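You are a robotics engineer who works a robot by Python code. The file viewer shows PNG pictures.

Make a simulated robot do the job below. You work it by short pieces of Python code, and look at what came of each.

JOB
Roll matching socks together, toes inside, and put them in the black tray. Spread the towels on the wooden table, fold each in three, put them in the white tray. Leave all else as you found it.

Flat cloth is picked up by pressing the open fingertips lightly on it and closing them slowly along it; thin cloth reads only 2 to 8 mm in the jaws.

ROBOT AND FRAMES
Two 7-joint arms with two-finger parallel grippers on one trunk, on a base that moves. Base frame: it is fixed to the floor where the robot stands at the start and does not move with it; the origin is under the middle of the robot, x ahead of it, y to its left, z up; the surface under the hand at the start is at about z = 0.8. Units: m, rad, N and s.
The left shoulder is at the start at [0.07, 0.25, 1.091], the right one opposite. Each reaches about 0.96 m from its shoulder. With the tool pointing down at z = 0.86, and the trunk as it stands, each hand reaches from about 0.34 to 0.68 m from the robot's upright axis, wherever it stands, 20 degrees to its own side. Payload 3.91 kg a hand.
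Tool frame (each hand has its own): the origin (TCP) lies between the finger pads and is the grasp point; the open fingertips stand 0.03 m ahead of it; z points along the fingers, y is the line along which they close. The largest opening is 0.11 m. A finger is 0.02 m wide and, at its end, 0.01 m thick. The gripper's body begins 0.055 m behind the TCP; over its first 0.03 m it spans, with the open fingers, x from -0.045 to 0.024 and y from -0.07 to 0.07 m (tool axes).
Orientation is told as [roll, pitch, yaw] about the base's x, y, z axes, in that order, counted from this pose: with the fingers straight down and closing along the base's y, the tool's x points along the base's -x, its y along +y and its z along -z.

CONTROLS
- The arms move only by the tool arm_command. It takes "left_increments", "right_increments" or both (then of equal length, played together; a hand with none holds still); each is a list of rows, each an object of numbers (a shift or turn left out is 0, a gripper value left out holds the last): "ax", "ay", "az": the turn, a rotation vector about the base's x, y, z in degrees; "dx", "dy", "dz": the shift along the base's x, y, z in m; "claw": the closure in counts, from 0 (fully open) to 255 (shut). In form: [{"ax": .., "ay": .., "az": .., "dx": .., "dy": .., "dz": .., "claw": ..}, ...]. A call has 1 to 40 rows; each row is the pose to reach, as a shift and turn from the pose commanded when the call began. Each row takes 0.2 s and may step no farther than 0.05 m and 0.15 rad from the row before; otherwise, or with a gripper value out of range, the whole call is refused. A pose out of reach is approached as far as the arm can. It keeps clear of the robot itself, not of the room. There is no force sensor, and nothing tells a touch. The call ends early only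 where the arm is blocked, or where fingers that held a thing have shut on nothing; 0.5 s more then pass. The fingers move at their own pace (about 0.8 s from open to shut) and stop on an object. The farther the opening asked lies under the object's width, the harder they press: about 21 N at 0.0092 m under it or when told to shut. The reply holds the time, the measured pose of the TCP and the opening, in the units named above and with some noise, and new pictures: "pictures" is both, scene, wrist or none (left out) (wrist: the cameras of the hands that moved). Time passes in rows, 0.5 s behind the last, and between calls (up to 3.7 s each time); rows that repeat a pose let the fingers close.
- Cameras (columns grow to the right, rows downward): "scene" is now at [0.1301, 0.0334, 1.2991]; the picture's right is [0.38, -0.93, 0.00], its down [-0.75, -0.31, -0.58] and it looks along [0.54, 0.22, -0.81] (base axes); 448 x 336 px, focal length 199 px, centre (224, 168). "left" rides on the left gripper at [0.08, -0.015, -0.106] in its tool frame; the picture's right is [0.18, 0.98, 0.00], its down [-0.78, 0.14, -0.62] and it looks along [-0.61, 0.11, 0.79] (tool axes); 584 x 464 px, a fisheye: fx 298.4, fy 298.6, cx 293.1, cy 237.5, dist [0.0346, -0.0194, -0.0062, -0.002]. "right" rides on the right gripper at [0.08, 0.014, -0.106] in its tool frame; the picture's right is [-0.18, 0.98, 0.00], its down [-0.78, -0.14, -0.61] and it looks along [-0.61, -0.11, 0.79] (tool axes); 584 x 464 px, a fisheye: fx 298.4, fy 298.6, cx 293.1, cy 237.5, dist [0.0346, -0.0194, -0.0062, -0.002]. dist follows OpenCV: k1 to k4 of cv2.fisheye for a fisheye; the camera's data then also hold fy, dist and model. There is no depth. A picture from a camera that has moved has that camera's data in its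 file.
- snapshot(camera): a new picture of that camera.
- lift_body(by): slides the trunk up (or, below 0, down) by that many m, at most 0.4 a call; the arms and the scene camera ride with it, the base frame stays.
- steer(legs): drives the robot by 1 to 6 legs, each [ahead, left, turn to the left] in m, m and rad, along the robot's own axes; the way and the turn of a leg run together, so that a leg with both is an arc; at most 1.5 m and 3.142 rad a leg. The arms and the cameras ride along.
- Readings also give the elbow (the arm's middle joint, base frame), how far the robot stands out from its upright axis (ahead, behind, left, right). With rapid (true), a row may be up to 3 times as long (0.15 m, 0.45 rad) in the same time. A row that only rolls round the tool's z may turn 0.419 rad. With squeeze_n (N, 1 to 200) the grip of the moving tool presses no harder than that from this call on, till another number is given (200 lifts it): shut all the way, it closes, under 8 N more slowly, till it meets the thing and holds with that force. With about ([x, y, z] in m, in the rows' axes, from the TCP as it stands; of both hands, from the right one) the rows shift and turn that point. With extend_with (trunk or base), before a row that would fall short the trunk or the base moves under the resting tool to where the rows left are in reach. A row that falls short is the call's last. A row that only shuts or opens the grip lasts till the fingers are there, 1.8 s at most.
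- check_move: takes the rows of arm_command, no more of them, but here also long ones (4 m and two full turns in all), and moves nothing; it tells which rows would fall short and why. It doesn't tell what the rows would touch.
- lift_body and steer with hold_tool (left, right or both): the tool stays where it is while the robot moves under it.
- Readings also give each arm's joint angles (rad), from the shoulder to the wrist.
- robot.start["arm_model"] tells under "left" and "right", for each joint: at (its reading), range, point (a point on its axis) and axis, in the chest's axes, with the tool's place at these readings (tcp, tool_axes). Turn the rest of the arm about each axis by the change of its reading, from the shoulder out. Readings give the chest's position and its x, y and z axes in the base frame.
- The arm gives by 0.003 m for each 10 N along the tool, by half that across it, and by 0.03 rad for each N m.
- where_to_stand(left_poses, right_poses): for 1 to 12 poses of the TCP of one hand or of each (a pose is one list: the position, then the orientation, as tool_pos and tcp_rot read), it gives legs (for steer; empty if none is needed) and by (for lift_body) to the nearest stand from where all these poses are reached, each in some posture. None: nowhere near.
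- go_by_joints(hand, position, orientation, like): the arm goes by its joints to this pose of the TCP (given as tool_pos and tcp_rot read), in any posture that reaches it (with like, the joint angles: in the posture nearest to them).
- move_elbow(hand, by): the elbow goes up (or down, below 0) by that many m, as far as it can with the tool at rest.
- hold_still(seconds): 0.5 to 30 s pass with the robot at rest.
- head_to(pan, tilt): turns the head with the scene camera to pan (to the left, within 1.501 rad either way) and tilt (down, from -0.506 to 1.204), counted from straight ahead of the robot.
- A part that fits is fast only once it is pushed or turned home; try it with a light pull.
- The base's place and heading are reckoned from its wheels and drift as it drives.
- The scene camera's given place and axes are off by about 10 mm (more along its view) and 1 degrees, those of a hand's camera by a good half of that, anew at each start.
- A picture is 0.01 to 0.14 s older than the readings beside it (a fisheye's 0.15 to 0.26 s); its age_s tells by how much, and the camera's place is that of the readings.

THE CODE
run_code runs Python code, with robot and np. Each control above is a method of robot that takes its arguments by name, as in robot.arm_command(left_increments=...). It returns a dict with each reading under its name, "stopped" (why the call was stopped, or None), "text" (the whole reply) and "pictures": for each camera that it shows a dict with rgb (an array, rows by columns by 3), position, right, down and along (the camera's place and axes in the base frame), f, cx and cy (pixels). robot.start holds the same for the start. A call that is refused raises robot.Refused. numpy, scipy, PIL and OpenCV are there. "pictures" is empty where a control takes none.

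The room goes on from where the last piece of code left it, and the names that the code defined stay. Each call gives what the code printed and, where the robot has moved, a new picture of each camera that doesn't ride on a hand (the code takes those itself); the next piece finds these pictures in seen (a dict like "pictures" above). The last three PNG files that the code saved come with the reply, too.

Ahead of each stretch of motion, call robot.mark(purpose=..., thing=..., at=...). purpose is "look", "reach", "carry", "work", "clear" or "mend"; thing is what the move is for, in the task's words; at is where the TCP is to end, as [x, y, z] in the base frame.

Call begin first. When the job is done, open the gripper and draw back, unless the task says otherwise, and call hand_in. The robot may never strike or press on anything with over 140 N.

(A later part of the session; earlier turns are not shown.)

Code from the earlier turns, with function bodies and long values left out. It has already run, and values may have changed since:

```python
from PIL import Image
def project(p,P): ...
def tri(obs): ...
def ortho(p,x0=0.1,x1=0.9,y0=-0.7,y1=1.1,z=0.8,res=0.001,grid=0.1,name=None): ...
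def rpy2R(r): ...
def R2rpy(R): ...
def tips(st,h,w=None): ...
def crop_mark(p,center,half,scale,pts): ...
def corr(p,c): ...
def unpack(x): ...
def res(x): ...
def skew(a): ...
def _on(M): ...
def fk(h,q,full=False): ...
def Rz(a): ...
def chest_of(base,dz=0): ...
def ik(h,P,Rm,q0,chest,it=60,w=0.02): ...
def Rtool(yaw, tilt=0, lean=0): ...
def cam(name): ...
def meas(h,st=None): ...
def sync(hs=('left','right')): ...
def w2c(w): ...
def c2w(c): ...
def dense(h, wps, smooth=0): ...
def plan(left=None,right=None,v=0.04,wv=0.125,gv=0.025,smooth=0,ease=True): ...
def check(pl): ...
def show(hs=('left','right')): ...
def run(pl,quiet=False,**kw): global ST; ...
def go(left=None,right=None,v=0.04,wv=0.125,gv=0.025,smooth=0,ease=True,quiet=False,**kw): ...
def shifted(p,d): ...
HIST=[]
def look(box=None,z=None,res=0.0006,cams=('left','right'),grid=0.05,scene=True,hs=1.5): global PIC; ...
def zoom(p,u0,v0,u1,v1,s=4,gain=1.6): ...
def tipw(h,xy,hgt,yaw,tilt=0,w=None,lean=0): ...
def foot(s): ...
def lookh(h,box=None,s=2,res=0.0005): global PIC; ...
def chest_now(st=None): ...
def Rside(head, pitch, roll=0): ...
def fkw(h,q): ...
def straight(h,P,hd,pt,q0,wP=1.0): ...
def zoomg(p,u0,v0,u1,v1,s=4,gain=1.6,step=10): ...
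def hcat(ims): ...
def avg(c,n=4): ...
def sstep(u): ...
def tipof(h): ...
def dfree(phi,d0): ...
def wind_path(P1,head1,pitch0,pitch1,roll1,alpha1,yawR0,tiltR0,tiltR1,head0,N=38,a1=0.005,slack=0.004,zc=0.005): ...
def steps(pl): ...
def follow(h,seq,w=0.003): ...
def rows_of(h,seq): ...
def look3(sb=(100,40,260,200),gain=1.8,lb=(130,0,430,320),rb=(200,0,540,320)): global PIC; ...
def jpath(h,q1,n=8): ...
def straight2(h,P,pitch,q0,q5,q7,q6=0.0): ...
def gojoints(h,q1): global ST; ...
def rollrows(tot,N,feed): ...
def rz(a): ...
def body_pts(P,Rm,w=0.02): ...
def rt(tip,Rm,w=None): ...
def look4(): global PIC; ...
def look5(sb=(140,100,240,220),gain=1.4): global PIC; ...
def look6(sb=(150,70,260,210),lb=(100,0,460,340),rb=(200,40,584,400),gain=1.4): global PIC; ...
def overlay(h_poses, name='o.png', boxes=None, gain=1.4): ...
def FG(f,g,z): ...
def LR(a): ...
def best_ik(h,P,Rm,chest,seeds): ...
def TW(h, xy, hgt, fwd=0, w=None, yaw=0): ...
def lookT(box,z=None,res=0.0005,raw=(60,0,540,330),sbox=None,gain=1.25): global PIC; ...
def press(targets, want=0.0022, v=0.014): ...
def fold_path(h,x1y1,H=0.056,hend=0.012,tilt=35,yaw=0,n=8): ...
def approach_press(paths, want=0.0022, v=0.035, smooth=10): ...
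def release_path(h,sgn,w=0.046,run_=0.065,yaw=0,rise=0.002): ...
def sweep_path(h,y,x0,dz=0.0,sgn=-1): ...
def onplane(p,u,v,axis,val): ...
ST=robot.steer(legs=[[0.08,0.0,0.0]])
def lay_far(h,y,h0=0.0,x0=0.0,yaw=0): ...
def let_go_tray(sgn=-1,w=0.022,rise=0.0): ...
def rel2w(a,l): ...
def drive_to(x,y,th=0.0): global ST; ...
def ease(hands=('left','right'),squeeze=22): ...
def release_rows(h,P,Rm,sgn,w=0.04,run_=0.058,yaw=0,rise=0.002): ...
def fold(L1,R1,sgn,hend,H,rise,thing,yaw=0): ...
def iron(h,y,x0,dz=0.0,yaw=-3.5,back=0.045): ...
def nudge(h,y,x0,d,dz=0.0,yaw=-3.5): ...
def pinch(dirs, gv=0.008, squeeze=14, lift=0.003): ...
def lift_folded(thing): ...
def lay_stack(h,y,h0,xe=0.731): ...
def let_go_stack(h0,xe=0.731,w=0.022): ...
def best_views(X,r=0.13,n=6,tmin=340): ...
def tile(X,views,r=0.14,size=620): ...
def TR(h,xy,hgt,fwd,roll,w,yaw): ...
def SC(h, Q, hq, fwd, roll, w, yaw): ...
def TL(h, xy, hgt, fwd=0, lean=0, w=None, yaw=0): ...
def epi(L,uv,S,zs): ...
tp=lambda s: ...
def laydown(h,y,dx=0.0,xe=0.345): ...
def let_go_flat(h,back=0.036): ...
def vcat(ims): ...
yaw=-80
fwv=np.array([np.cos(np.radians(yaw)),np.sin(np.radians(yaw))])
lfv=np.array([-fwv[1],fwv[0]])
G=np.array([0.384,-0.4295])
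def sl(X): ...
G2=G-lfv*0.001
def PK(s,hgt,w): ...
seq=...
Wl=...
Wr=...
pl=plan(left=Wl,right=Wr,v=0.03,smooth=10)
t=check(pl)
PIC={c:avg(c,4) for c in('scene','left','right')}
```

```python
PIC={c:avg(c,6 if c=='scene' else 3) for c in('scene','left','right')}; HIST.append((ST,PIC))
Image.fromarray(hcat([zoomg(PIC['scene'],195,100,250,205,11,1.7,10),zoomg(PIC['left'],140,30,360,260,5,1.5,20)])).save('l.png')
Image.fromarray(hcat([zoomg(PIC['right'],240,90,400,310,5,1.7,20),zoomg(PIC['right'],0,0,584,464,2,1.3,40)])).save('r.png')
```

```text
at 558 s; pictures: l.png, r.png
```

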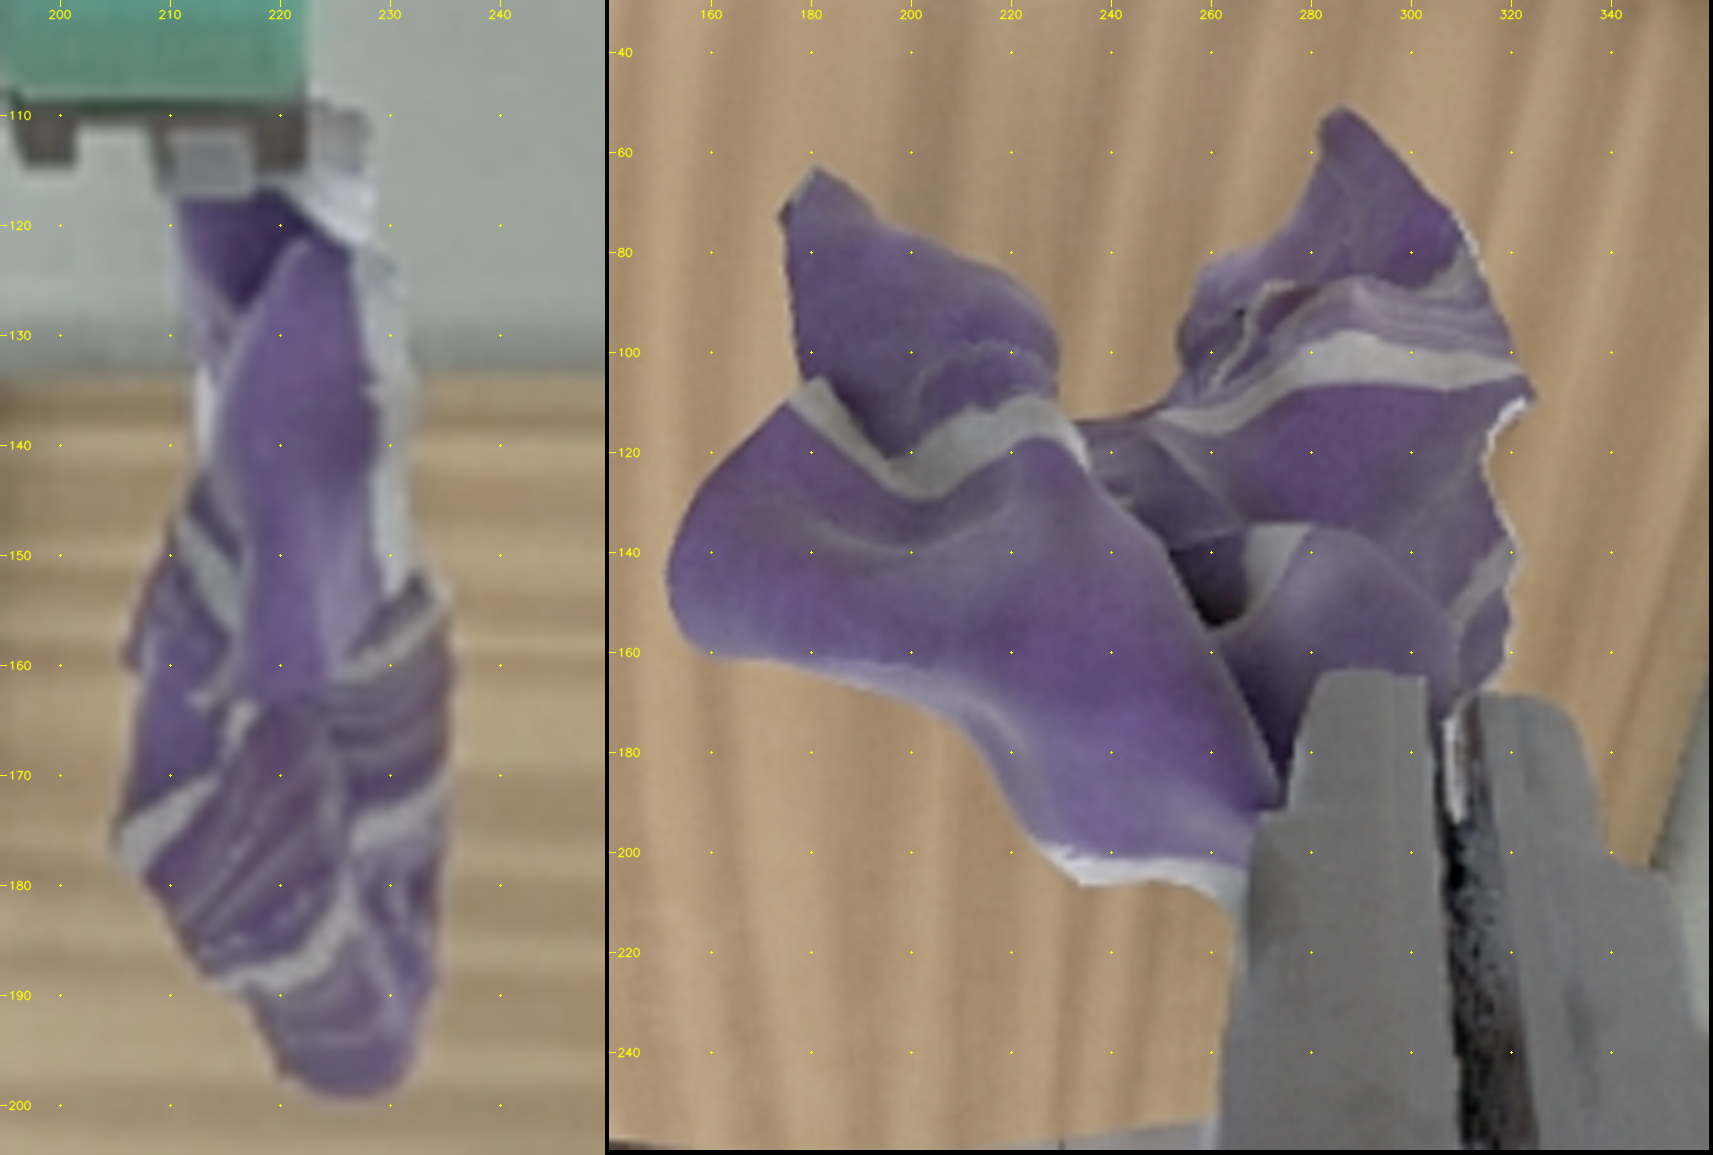

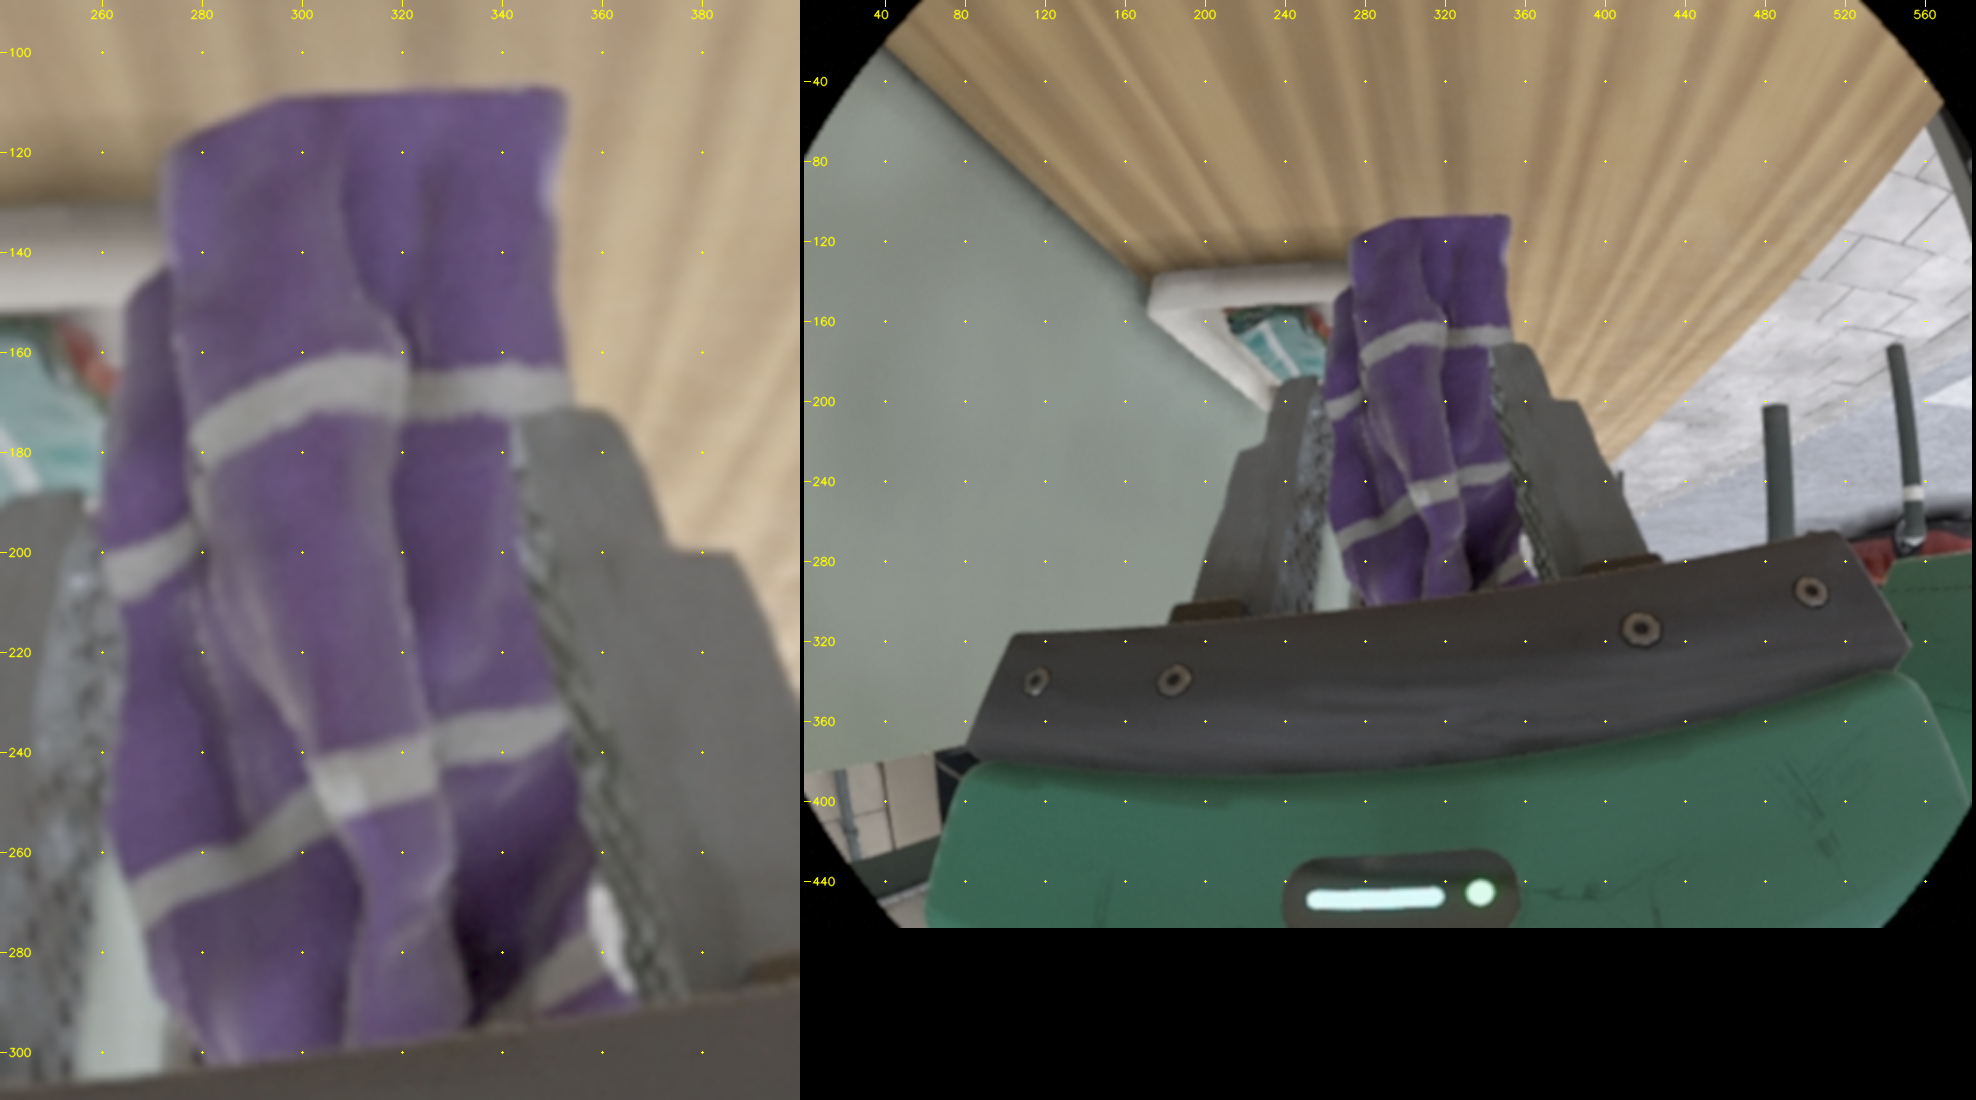

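```python
robot.mark(purpose='reach',thing='purple towel',at=[0.52,-0.31,1.10])
pl=plan(right=[TL('right',(0.52,-0.385),0.31,8,52,0.04)],v=0.03); t=check(pl); print(t[:300])
if 'every row is in reach' in t:
    run(pl)
    PIC={c:avg(c,4 if c=='scene' else 2) for c in('scene','left','right')}; HIST.append((ST,PIC))
    Image.fromarray(hcat([zoomg(PIC['scene'],195,100,280,205,9,1.7,10),zoomg(PIC['right'],220,80,420,310,5,1.7,20)])).save('r.png')
```

```text
every row is in reach
right [ 0.516 -0.408  1.127] err [-0.001  0.001  0.   ] rot err 0.004 w 0.0405 q [ 1.66  1.06 -1.82  2.13  2.06 -0.6  -0.89]
at 559 s; pictures: scene, r.png
```

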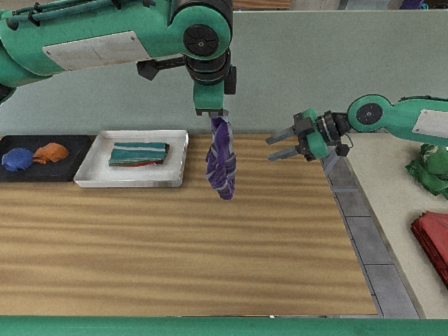

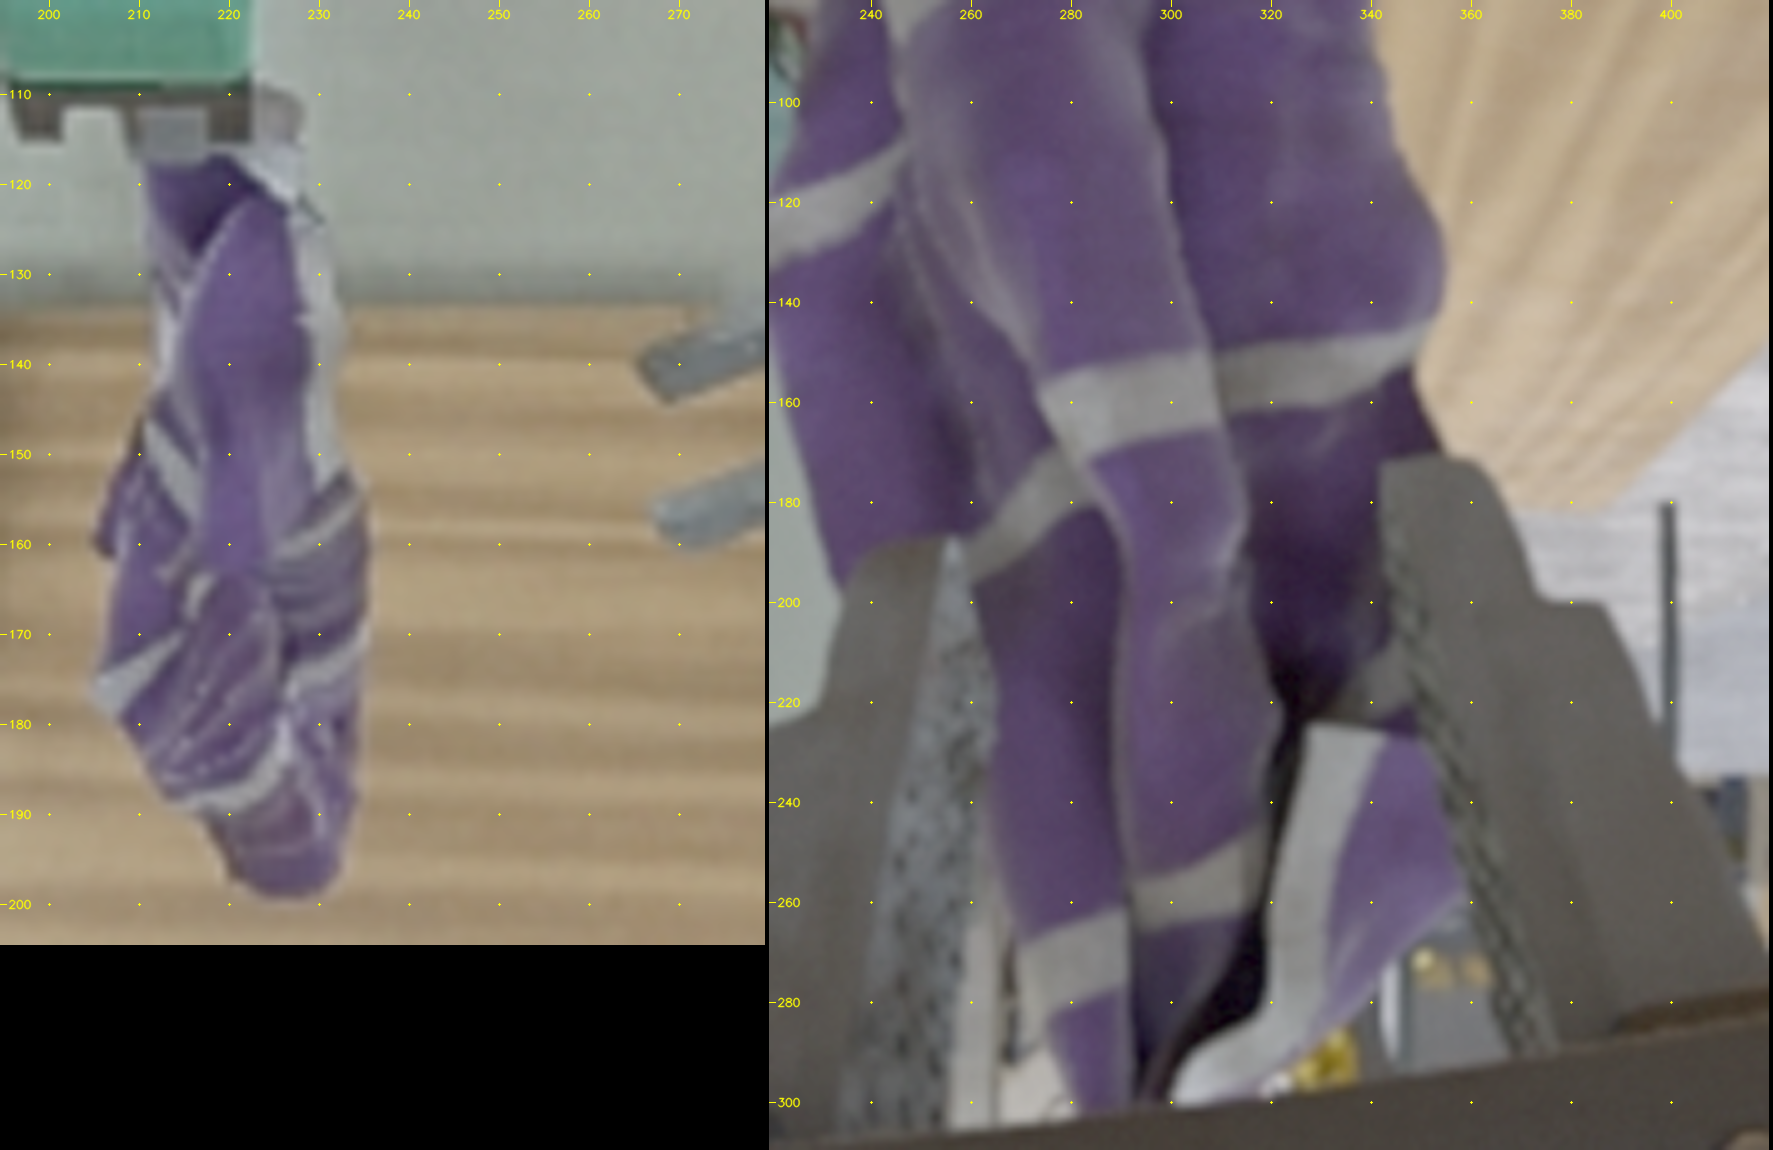

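```python
S=PIC['scene']; R=PIC['right']
for n,o in(('C',[(R,327.5,223.5),(S,232.5,150.5)]),('Cin',[(R,342.5,226.5),(S,229,154)]),('hem',[(R,319,262),(S,232.7,140)]),('long',[(R,356,230),(S,225,160)])):
    X,e=tri(o); print(n,X.round(4),np.round(e,4))
for uv in((327.5,223.5),(342.5,226.5),(319,262),(318,283)):
    for y in(-0.30,-0.29,-0.28,-0.27,-0.26):
        X=onplane(R,*uv,1,y); print(uv,X.round(3),project(S,X).round(1),project(PIC['left'],X).round(0))
P,Rm=meas('right')
print([project(S,P+Rm@np.array([x,sy*0.025,0.03])).round(1).tolist() for sy in(-1,1) for x in(-0.01,0.01)])
Image.fromarray(hcat([zoomg(avg('scene',10),212,112,242,170,18,1.5,5),zoomg(PIC['left'],140,120,340,290,6,1.5,20)])).save('l.png')
```

```text
C [ 0.509 -0.292  1.12 ] [0.002 0.002]
Cin [ 0.496 -0.283  1.122] [0.002 0.002]
hem [ 0.515 -0.292  1.151] [0.002 0.002]
long [ 0.481 -0.273  1.122] [0.002 0.002]
(327.5, 223.5) [ 0.507 -0.3    1.118] [235.6 152.3] [205. 180.]
(327.5, 223.5) [ 0.507 -0.29   1.118] [231.6 152.4] [205. 169.]
(327.5, 223.5) [ 0.507 -0.28   1.118] [227.7 152.5] [205. 157.]
(327.5, 223.5) [ 0.507 -0.27   1.117] [223.7 152.6] [205. 145.]
(327.5, 223.5) [ 0.507 -0.26   1.117] [219.8 152.7] [205. 133.]
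(342.5, 226.5) [ 0.495 -0.3    1.121] [235.7 155.2] [191. 182.]
(342.5, 226.5) [ 0.495 -0.29   1.121] [231.7 155.4] [190. 171.]
(342.5, 226.5) [ 0.494 -0.28   1.12 ] [227.7 155.6] [189. 159.]
(342.5, 226.5) [ 0.494 -0.27   1.12 ] [223.6 155.9] [188. 147.]
(342.5, 226.5) [ 0.493 -0.26   1.12 ] [219.6 156.1] [188. 134.]
(319, 262) [ 0.514 -0.3    1.148] [236. 142.] [220. 198.]
(319, 262) [ 0.514 -0.29   1.149] [231.9 141.7] [221. 187.]
(319, 262) [ 0.514 -0.28   1.15 ] [227.8 141.4] [222. 175.]
(319, 262) [ 0.514 -0.27   1.151] [223.6 141. ] [223. 163.]
(319, 262) [ 0.515 -0.26   1.152] [219.5 140.7] [225. 150.]
(318, 283) [ 0.515 -0.3    1.165] [236.2 136.9] [225. 211.]
(318, 283) [ 0.515 -0.29   1.166] [232.  136.3] [227. 200.]
(318, 283) [ 0.515 -0.28   1.168] [227.8 135.7] [228. 188.]
(318, 283) [ 0.515 -0.27   1.17 ] [223.6 135.1] [230. 175.]
(318, 283) [ 0.516 -0.26   1.171] [219.3 134.5] [232. 162.]
[[265.0, 141.8], [268.6, 145.3], [266.7, 158.0], [270.5, 161.2]]
at 559 s; pictures: l.png
```

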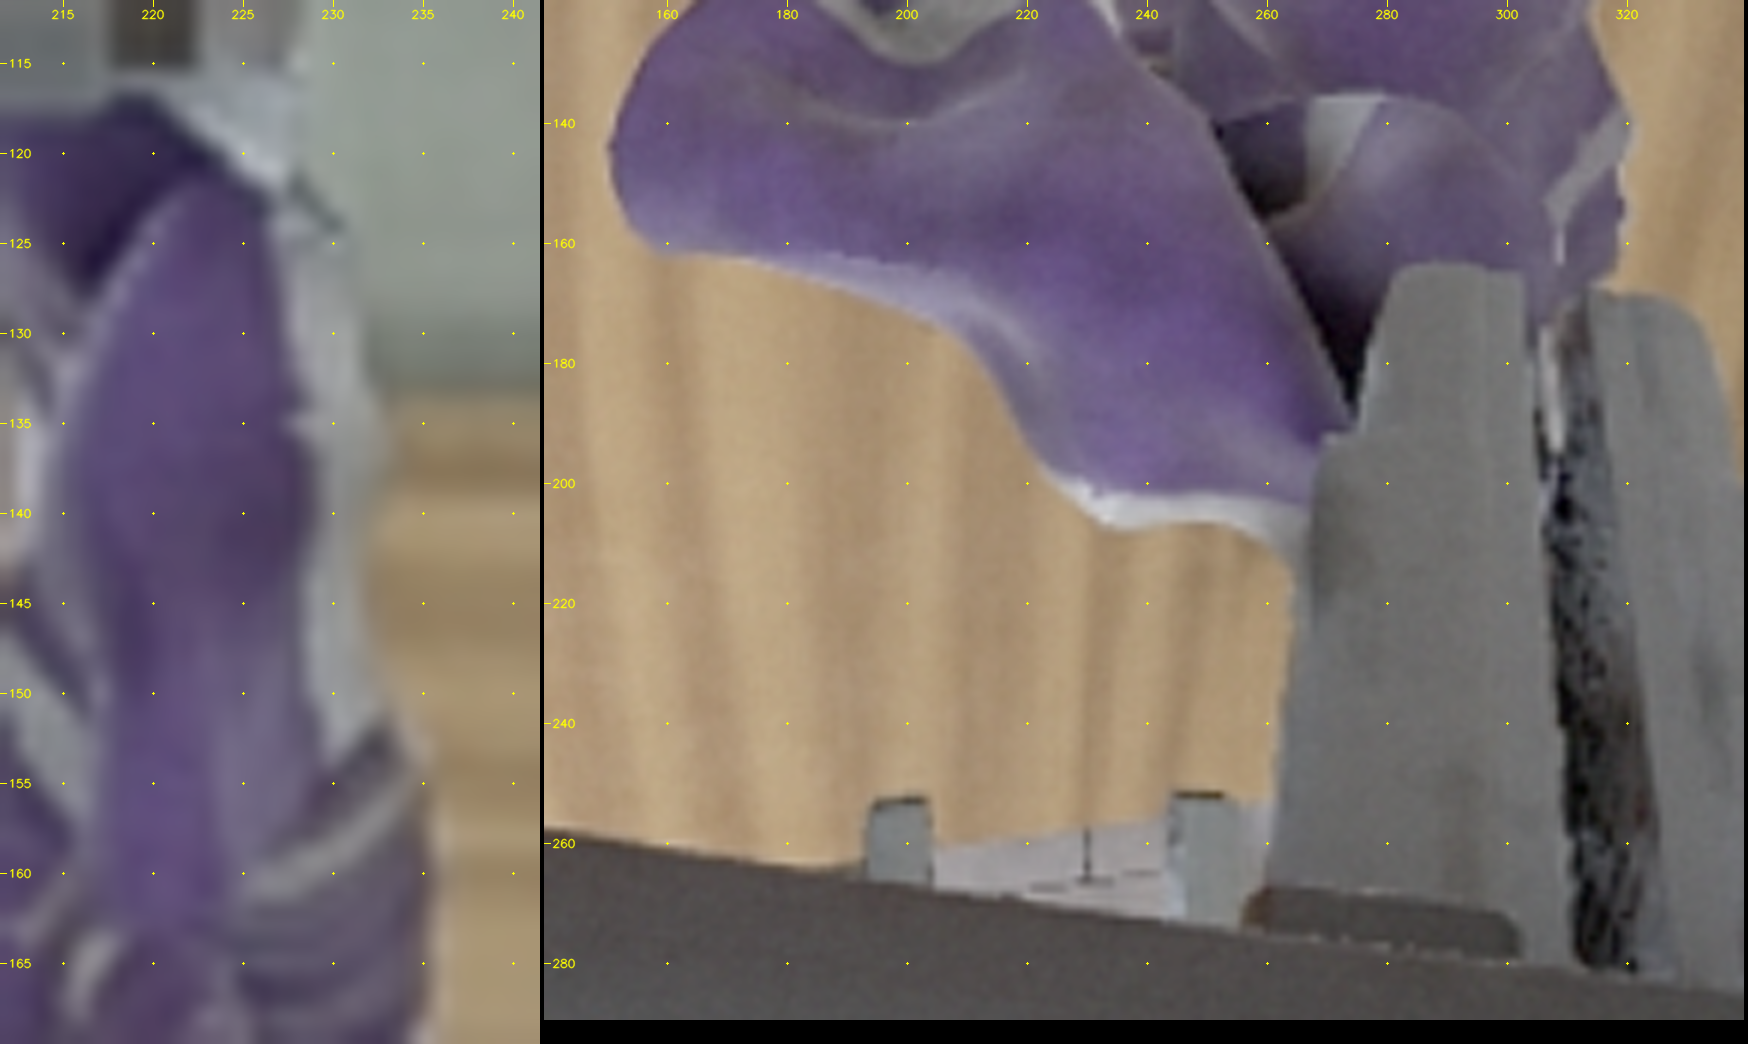

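```python
for n,o in(('ridge s2',[(R,308,158),(S,234.5,155)]),('ridge s2b',[(R,308,158),(S,235,171)])):
    X,e=tri(o); print(n,X.round(4),np.round(e,4))
Eh=np.array([0.511,-0.292,1.132]); Rg=Rtool(128,0,68)
pl=plan(right=[rt(Eh-Rg[:,2]*0.028,Rg,0.022)],v=0.025); t=check(pl); print(t[:300])
print(check(plan(right=[rt(Eh-Rg[:,2]*0.028,Rg,0.022),rt(Eh+Rg[:,2]*0.02,Rg,0.022)]))[:300])
if 'every row is in reach' in t:
    run(pl)
    PIC={c:avg(c,4 if c=='scene' else 2) for c in('scene','left','right')}; HIST.append((ST,PIC))
    Image.fromarray(hcat([zoomg(PIC['scene'],205,110,265,175,12,1.5,10),zoomg(PIC['right'],220,100,400,300,6,1.7,20)])).save('r.png')
    Image.fromarray(zoomg(PIC['left'],140,120,340,290,6,1.5,20)).save('l.png')
```

```text
ridge s2 [ 0.528 -0.3    1.072] [0.008 0.008]
ridge s2b [ 0.51  -0.299  1.057] [0.014 0.014]
every row is in reach
every row is in reach
right [ 0.543 -0.334  1.154] err [-0.001  0.001 -0.   ] rot err 0.003 w 0.021 q [ 1.38  0.67 -1.47  1.62  2.59 -1.31 -1.48]
at 562 s; pictures: scene, r.png, l.png
```

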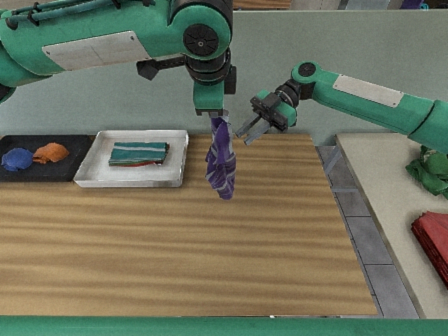

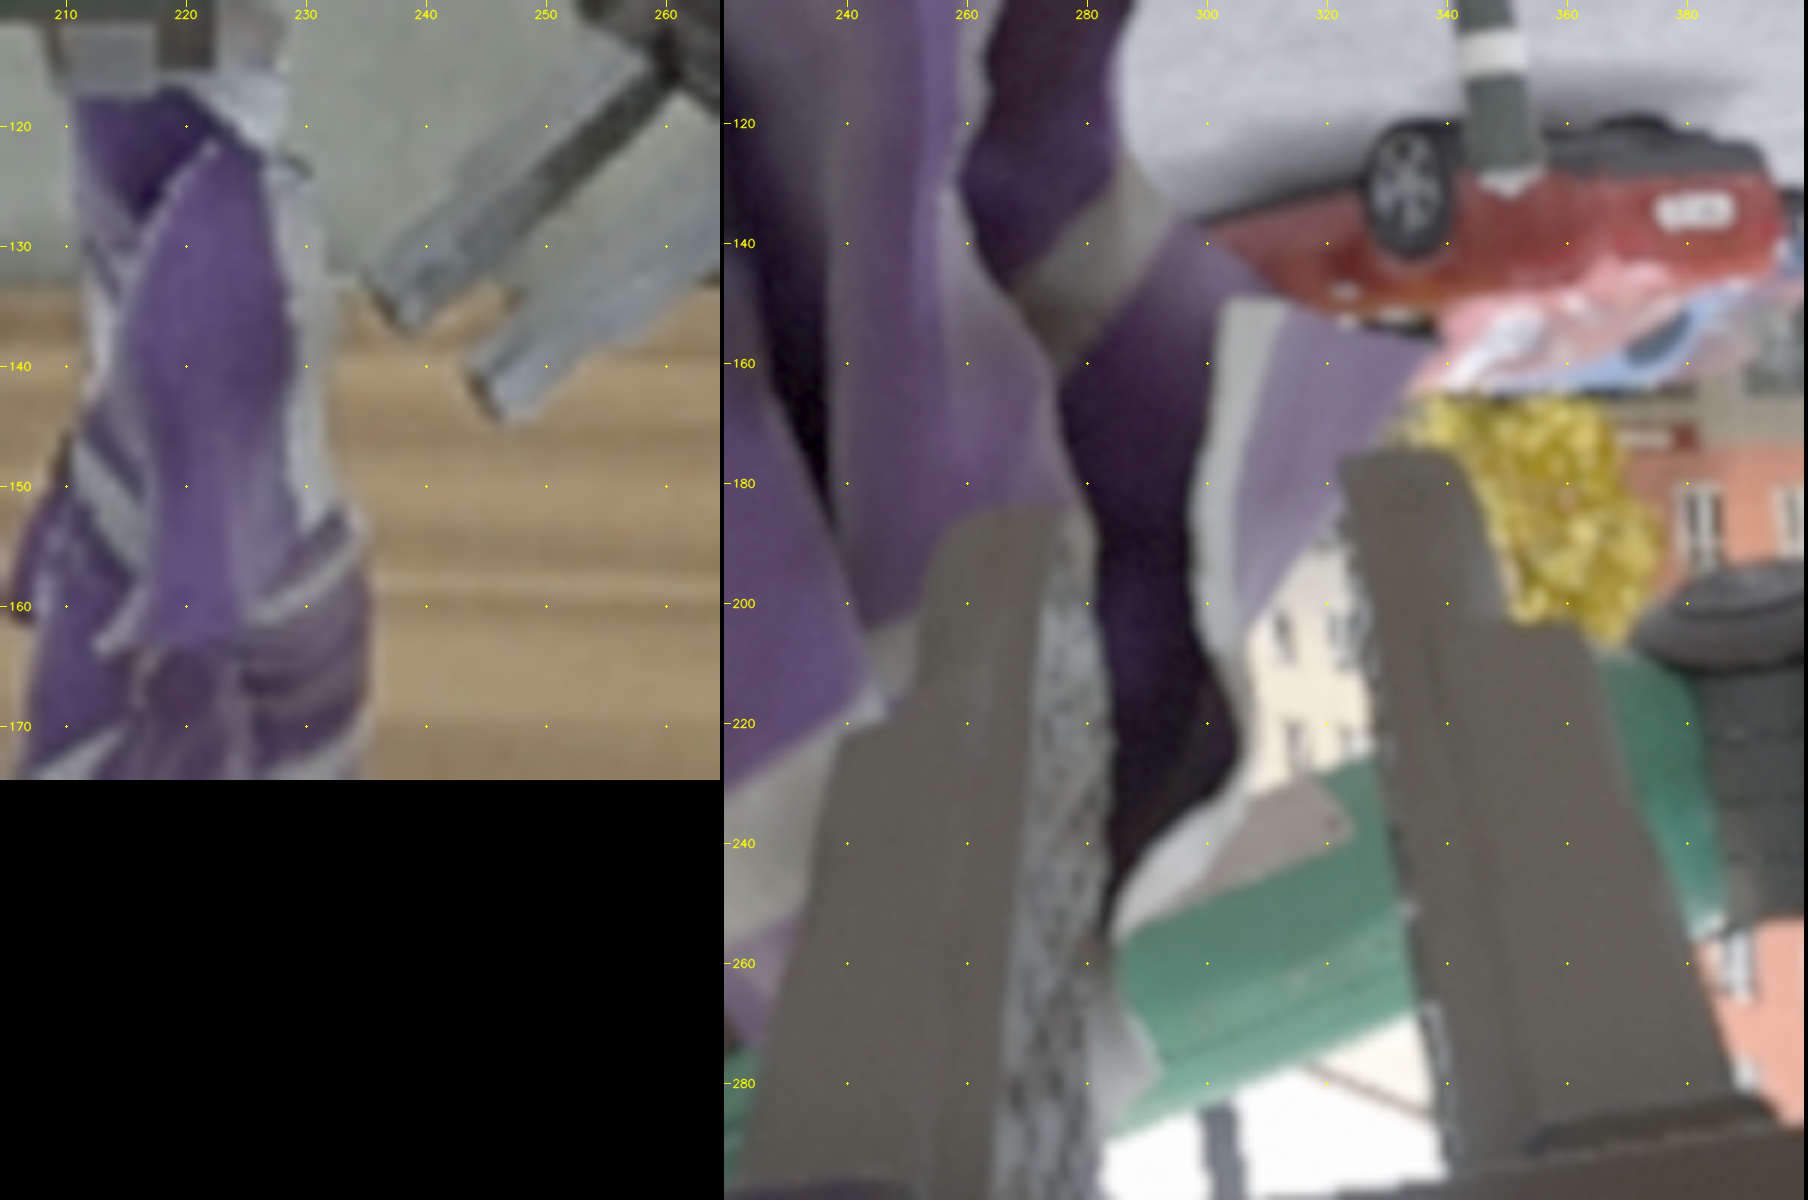

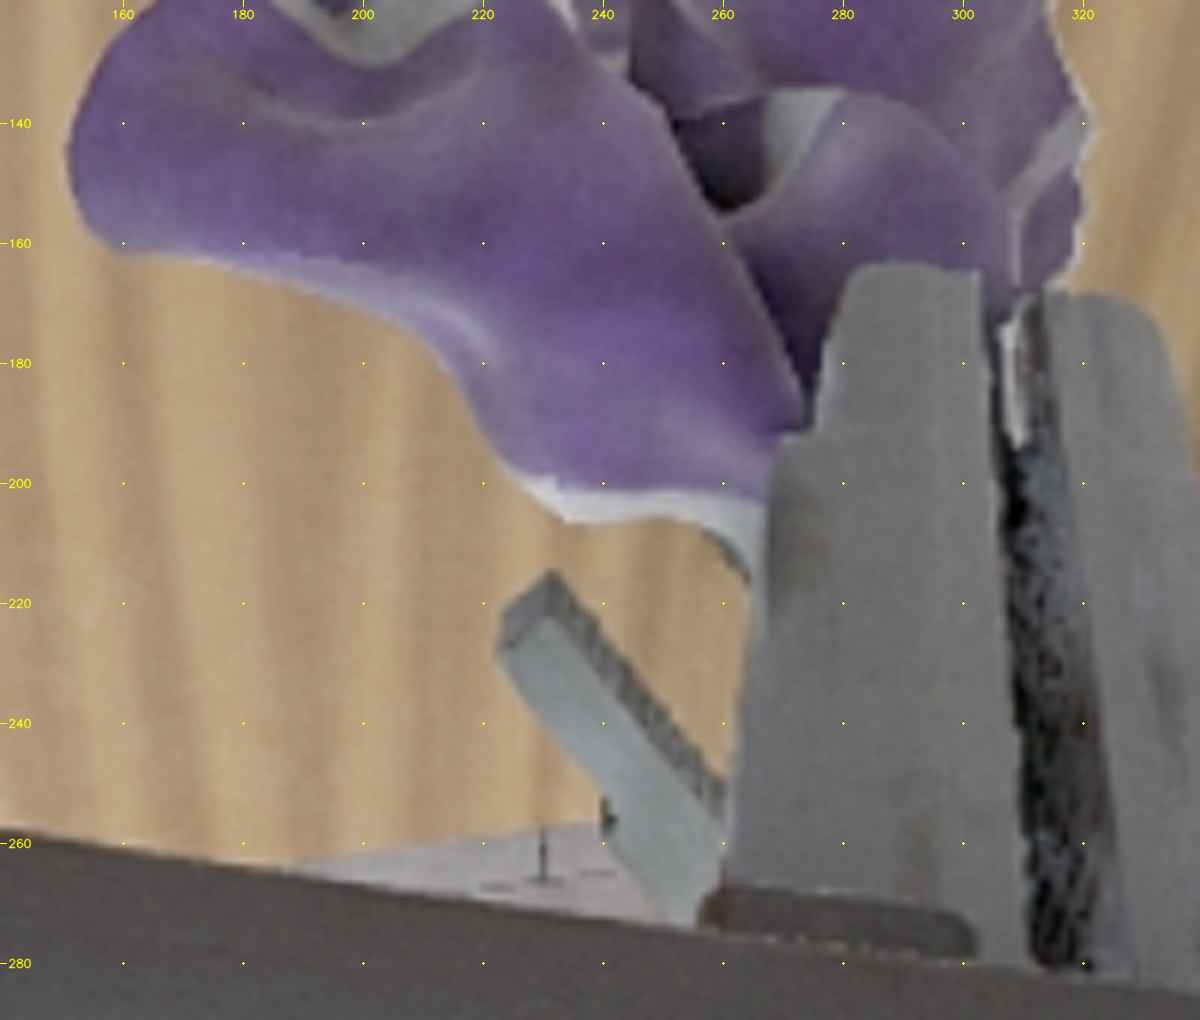

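```python
Ra=HIST[-2][1]['right']; Rb=PIC['right']; P,Rm=meas('right'); S=PIC['scene']
for n,o in(('C',[(Ra,327.5,223.5),(Rb,303,149)]),('C3',[(Ra,327.5,223.5),(Rb,303,149),(S,232.5,150.5)]),('Cin',[(Ra,342.5,226.5),(Rb,313.5,150.5)]),('hem',[(Ra,319,258),(Rb,297.5,192)]),('kink',[(Ra,317,283),(Rb,305,226)]),('ridge',[(Ra,322,221),(Rb,274,160)])):
    X,e=tri(o); print(n,X.round(4),np.round(e,4),(Rm.T@(X-P)).round(4))
print([project(S,P+Rm@np.array([x,sy*0.0155,0.03])).round(1).tolist() for sy in(-1,1) for x in(-0.01,0.01)])
print([project(Rb,P+Rm@np.array([x,sy*0.0105,0.03])).round(1).tolist() for sy in(-1,1) for x in(-0.01,0.01)])
```

```text
C [ 0.507 -0.293  1.118] [0. 0.] [0.012 0.004 0.064]
C3 [ 0.508 -0.292  1.119] [0.002 0.001 0.003] [0.011 0.003 0.063]
Cin [ 0.495 -0.286  1.12 ] [0. 0.] [0.005 0.01  0.075]
hem [ 0.514 -0.289  1.144] [0.002 0.002] [-0.011 -0.004  0.052]
kink [ 0.515 -0.293  1.164] [0.002 0.002] [-0.028 -0.002  0.041]
ridge [ 0.512 -0.267  1.119] [0.004 0.004] [ 0.006 -0.016  0.08 ]
[[235.7, 134.6], [237.7, 138.6], [243.8, 141.7], [245.6, 145.6]]
[[285.2, 216.0], [277.1, 182.6], [324.9, 209.8], [319.7, 175.5]]
at 562 s; pictures: none, as the robot has not moved
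```

```python
Rg=Rtool(135,0,78); T=np.array([0.4952,-0.2805,1.130])
pl=plan(right=[rt(T-Rg[:,2]*0.026-Rg[:,1]*0.001,Rg,0.021),rt(T,Rg,0.02)],v=0.012,wv=0.08,smooth=4); t=check(pl); print(t[:200],len(pl['right']))
if 'every row is in reach' in t:
    run(pl)
    PIC={c:avg(c,3 if c=='scene' else 2) for c in('scene','left','right')}
    Image.fromarray(hcat([zoomg(PIC['scene'],205,110,265,175,12,1.5,10),zoomg(PIC['right'],220,100,400,300,6,1.7,20)])).save('r2.png')
```

```text
every row is in reach 6
right [ 0.516 -0.3    1.136] err [-0.     0.002 -0.   ] rot err 0.004 w 0.021 q [ 1.15  0.56 -1.25  1.58  2.55 -1.42 -1.45]
at 566 s; pictures: scene, r2.png
```

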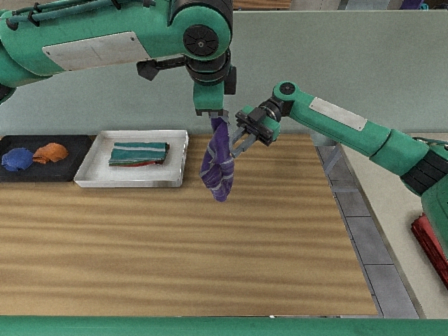

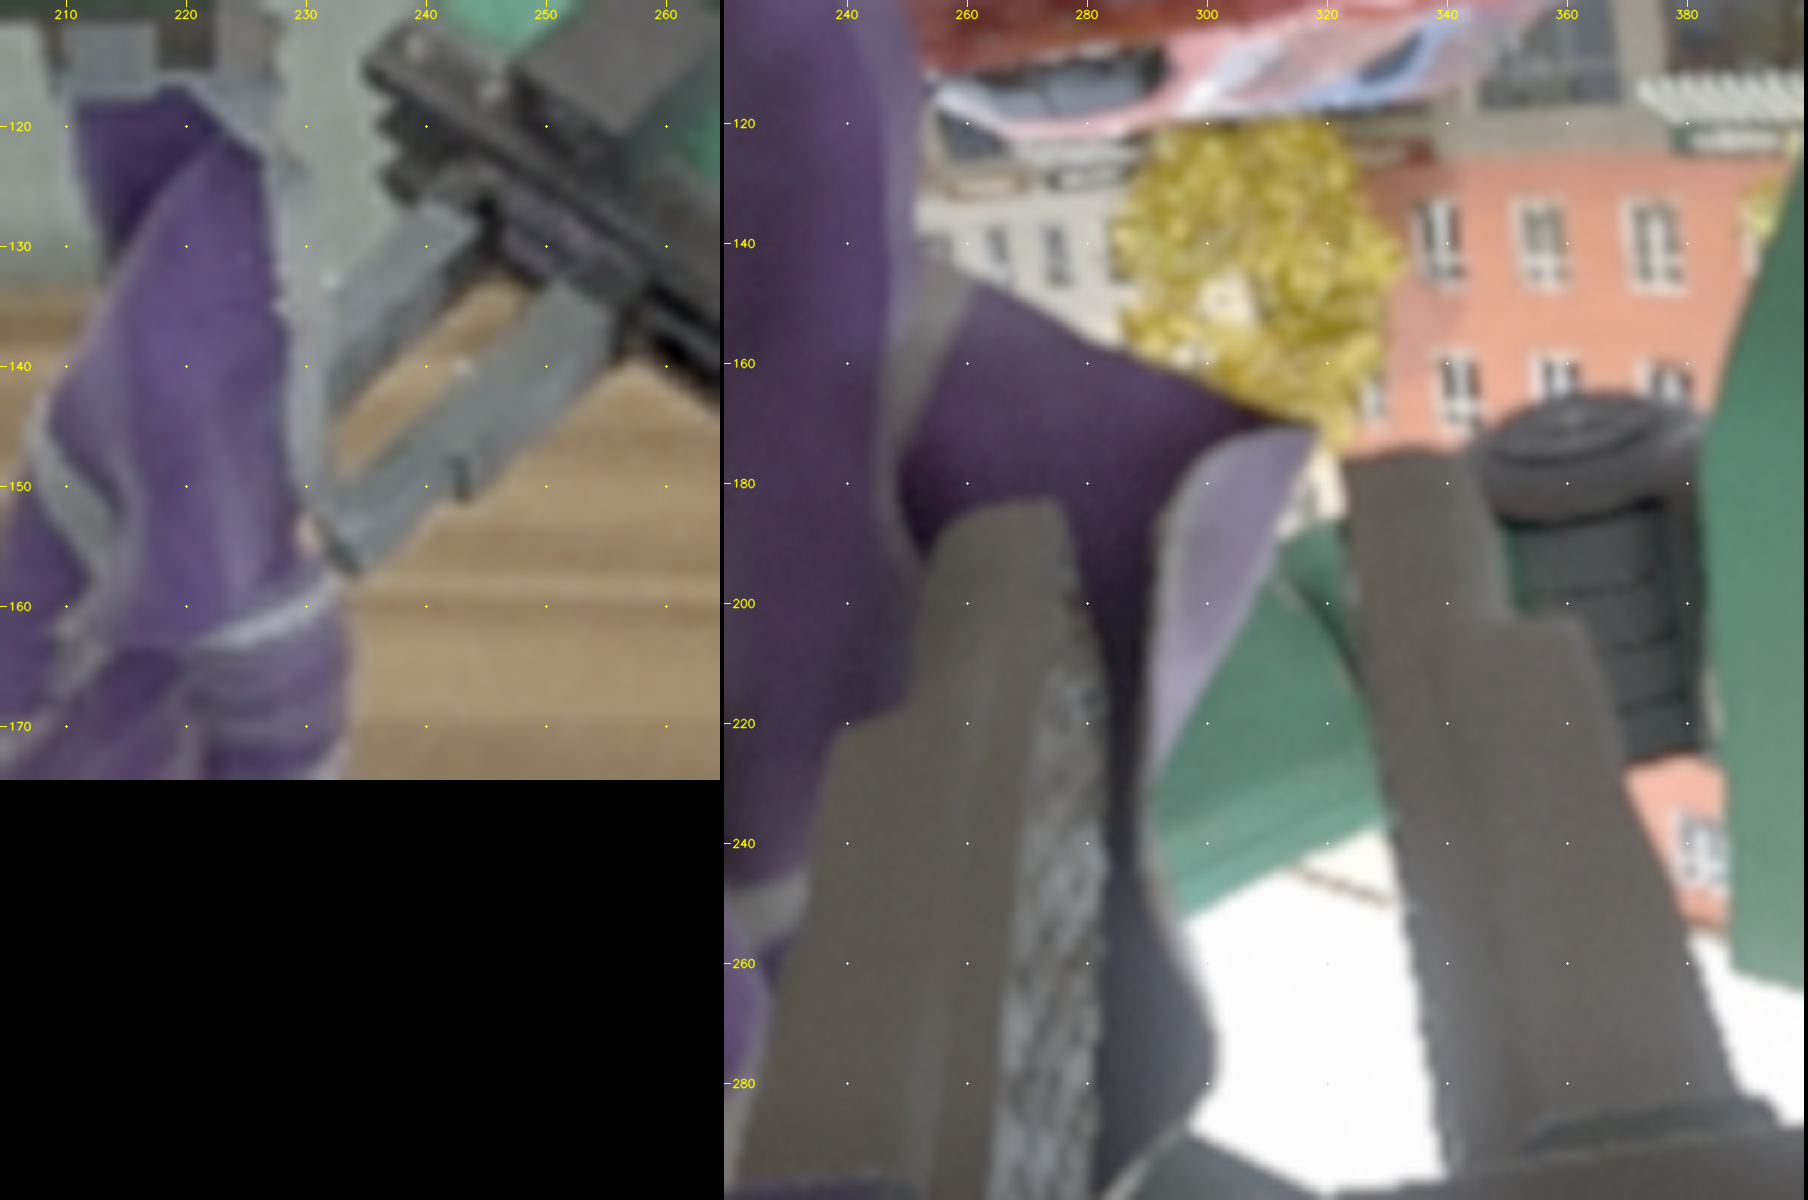

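```python
Rc=PIC['right']; S=avg('scene',8); P,Rm=meas('right')
print('old C',project(Rc,np.array([0.507,-0.293,1.118])),'Cin',project(Rc,np.array([0.495,-0.286,1.12])),'hem',project(Rc,np.array([0.514,-0.289,1.144])),'kink',project(Rc,np.array([0.515,-0.293,1.164])))
for n,o in(('kink',[(Rc,301.5,275),(S,232.5,134.5)]),('hem',[(Rc,289.5,232),(S,231.7,142)]),('C',[(Rc,294,183),(S,231.8,150.5)])):
    X,e=tri(o); print(n,X.round(4),np.round(e,4),(Rm.T@(X-P)).round(4))
print([project(S,P+Rm@np.array([x,sy*0.0155,0.03])).round(1).tolist() for sy in(-1,1) for x in(-0.01,0.01)])
Image.fromarray(hcat([zoomg(S,215,120,255,165,20,1.4,5),zoomg(PIC['left'],140,120,300,270,6,1.5,20)])).save('l2.png')
```

```text
old C [298.612 182.88 ] Cin [307.142 178.094] hem [291.851 241.112] kink [303.65  280.499]
kink [ 0.516 -0.29   1.166] [0.004 0.004] [-0.031 -0.007  0.   ]
hem [ 0.517 -0.289  1.141] [0.003 0.003] [-0.006 -0.008  0.005]
C [ 0.51  -0.291  1.119] [0.002 0.002] [ 0.014 -0.003  0.014]
[[222.5, 147.5], [223.8, 152.0], [231.6, 154.3], [232.6, 158.6]]
at 566 s; pictures: l2.png
```

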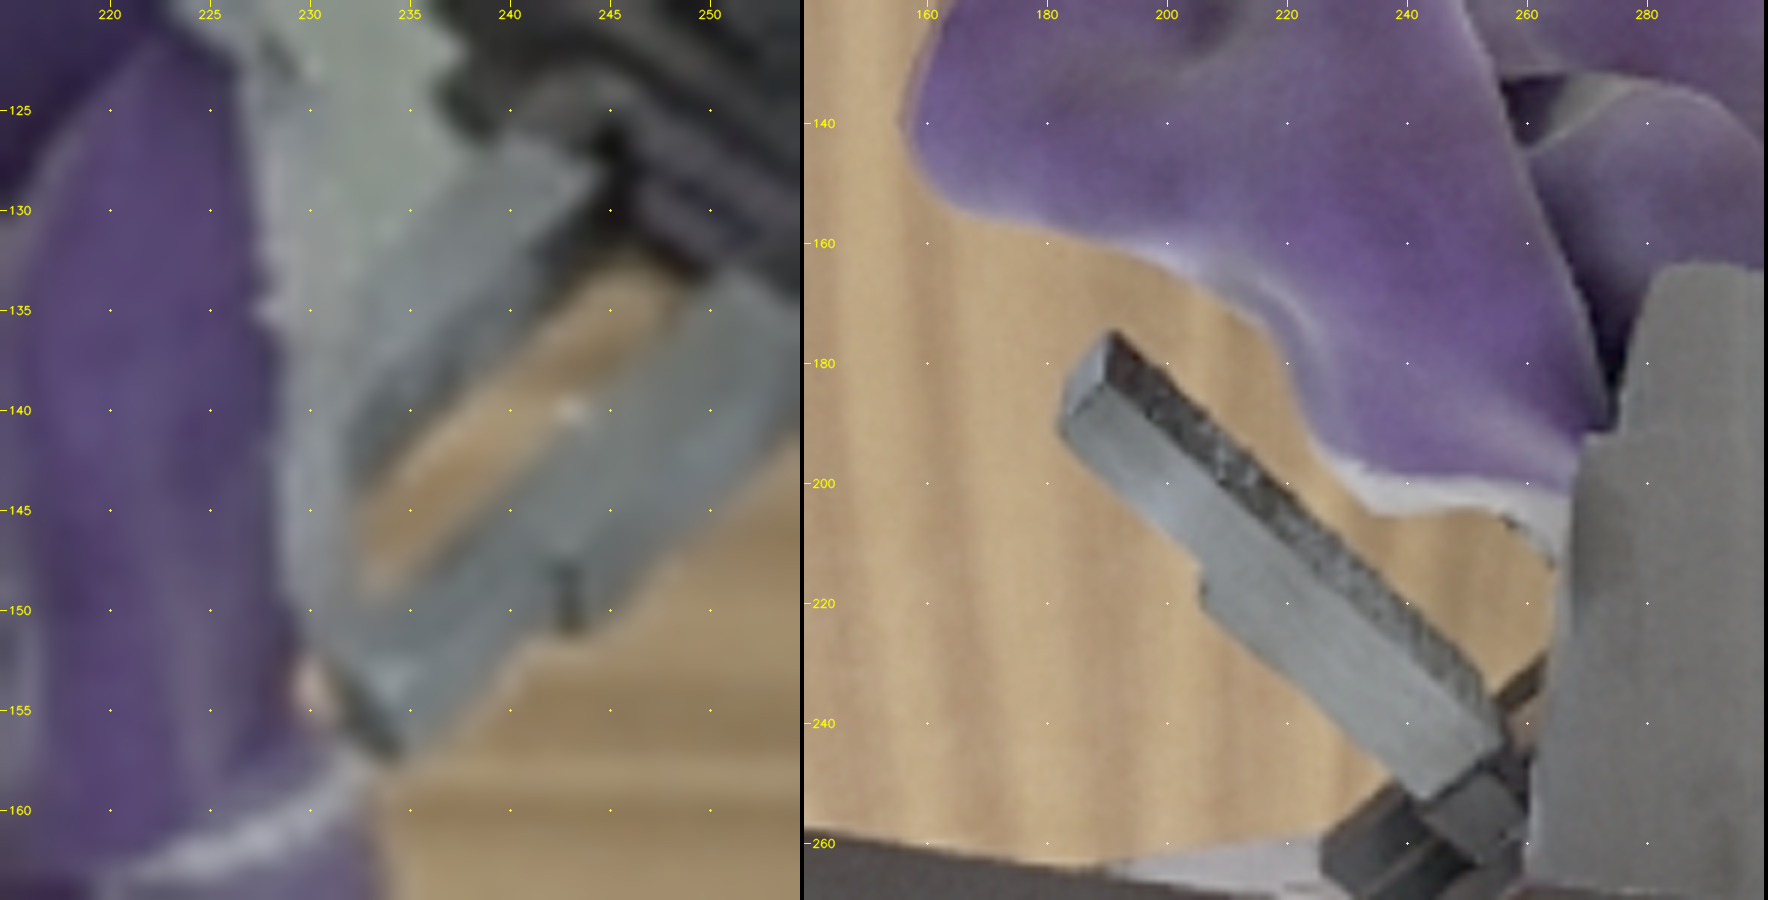

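```python
seq=[rt(T+Rg[:,1]*a+Rg[:,2]*b,Rg,w) for a,b,w in((-0.001,0.001,0.010),(-0.002,0.002,0.0),(-0.002,0.002,0.0))]
run({'right':seq},squeeze_n=16)
PIC={c:avg(c,3 if c=='scene' else 2) for c in('scene','left','right')}
Image.fromarray(hcat([zoomg(PIC['left'],160,120,300,260,6,1.5,20),zoomg(PIC['right'],220,130,380,290,6,1.7,20)])).save('r3.png')
```

```text
right [ 0.516 -0.298  1.136] err [-0.     0.001  0.   ] rot err 0.004 w 0.0019 q [ 1.15  0.55 -1.25  1.58  2.55 -1.42 -1.45]
at 569 s; pictures: scene, r3.png
```

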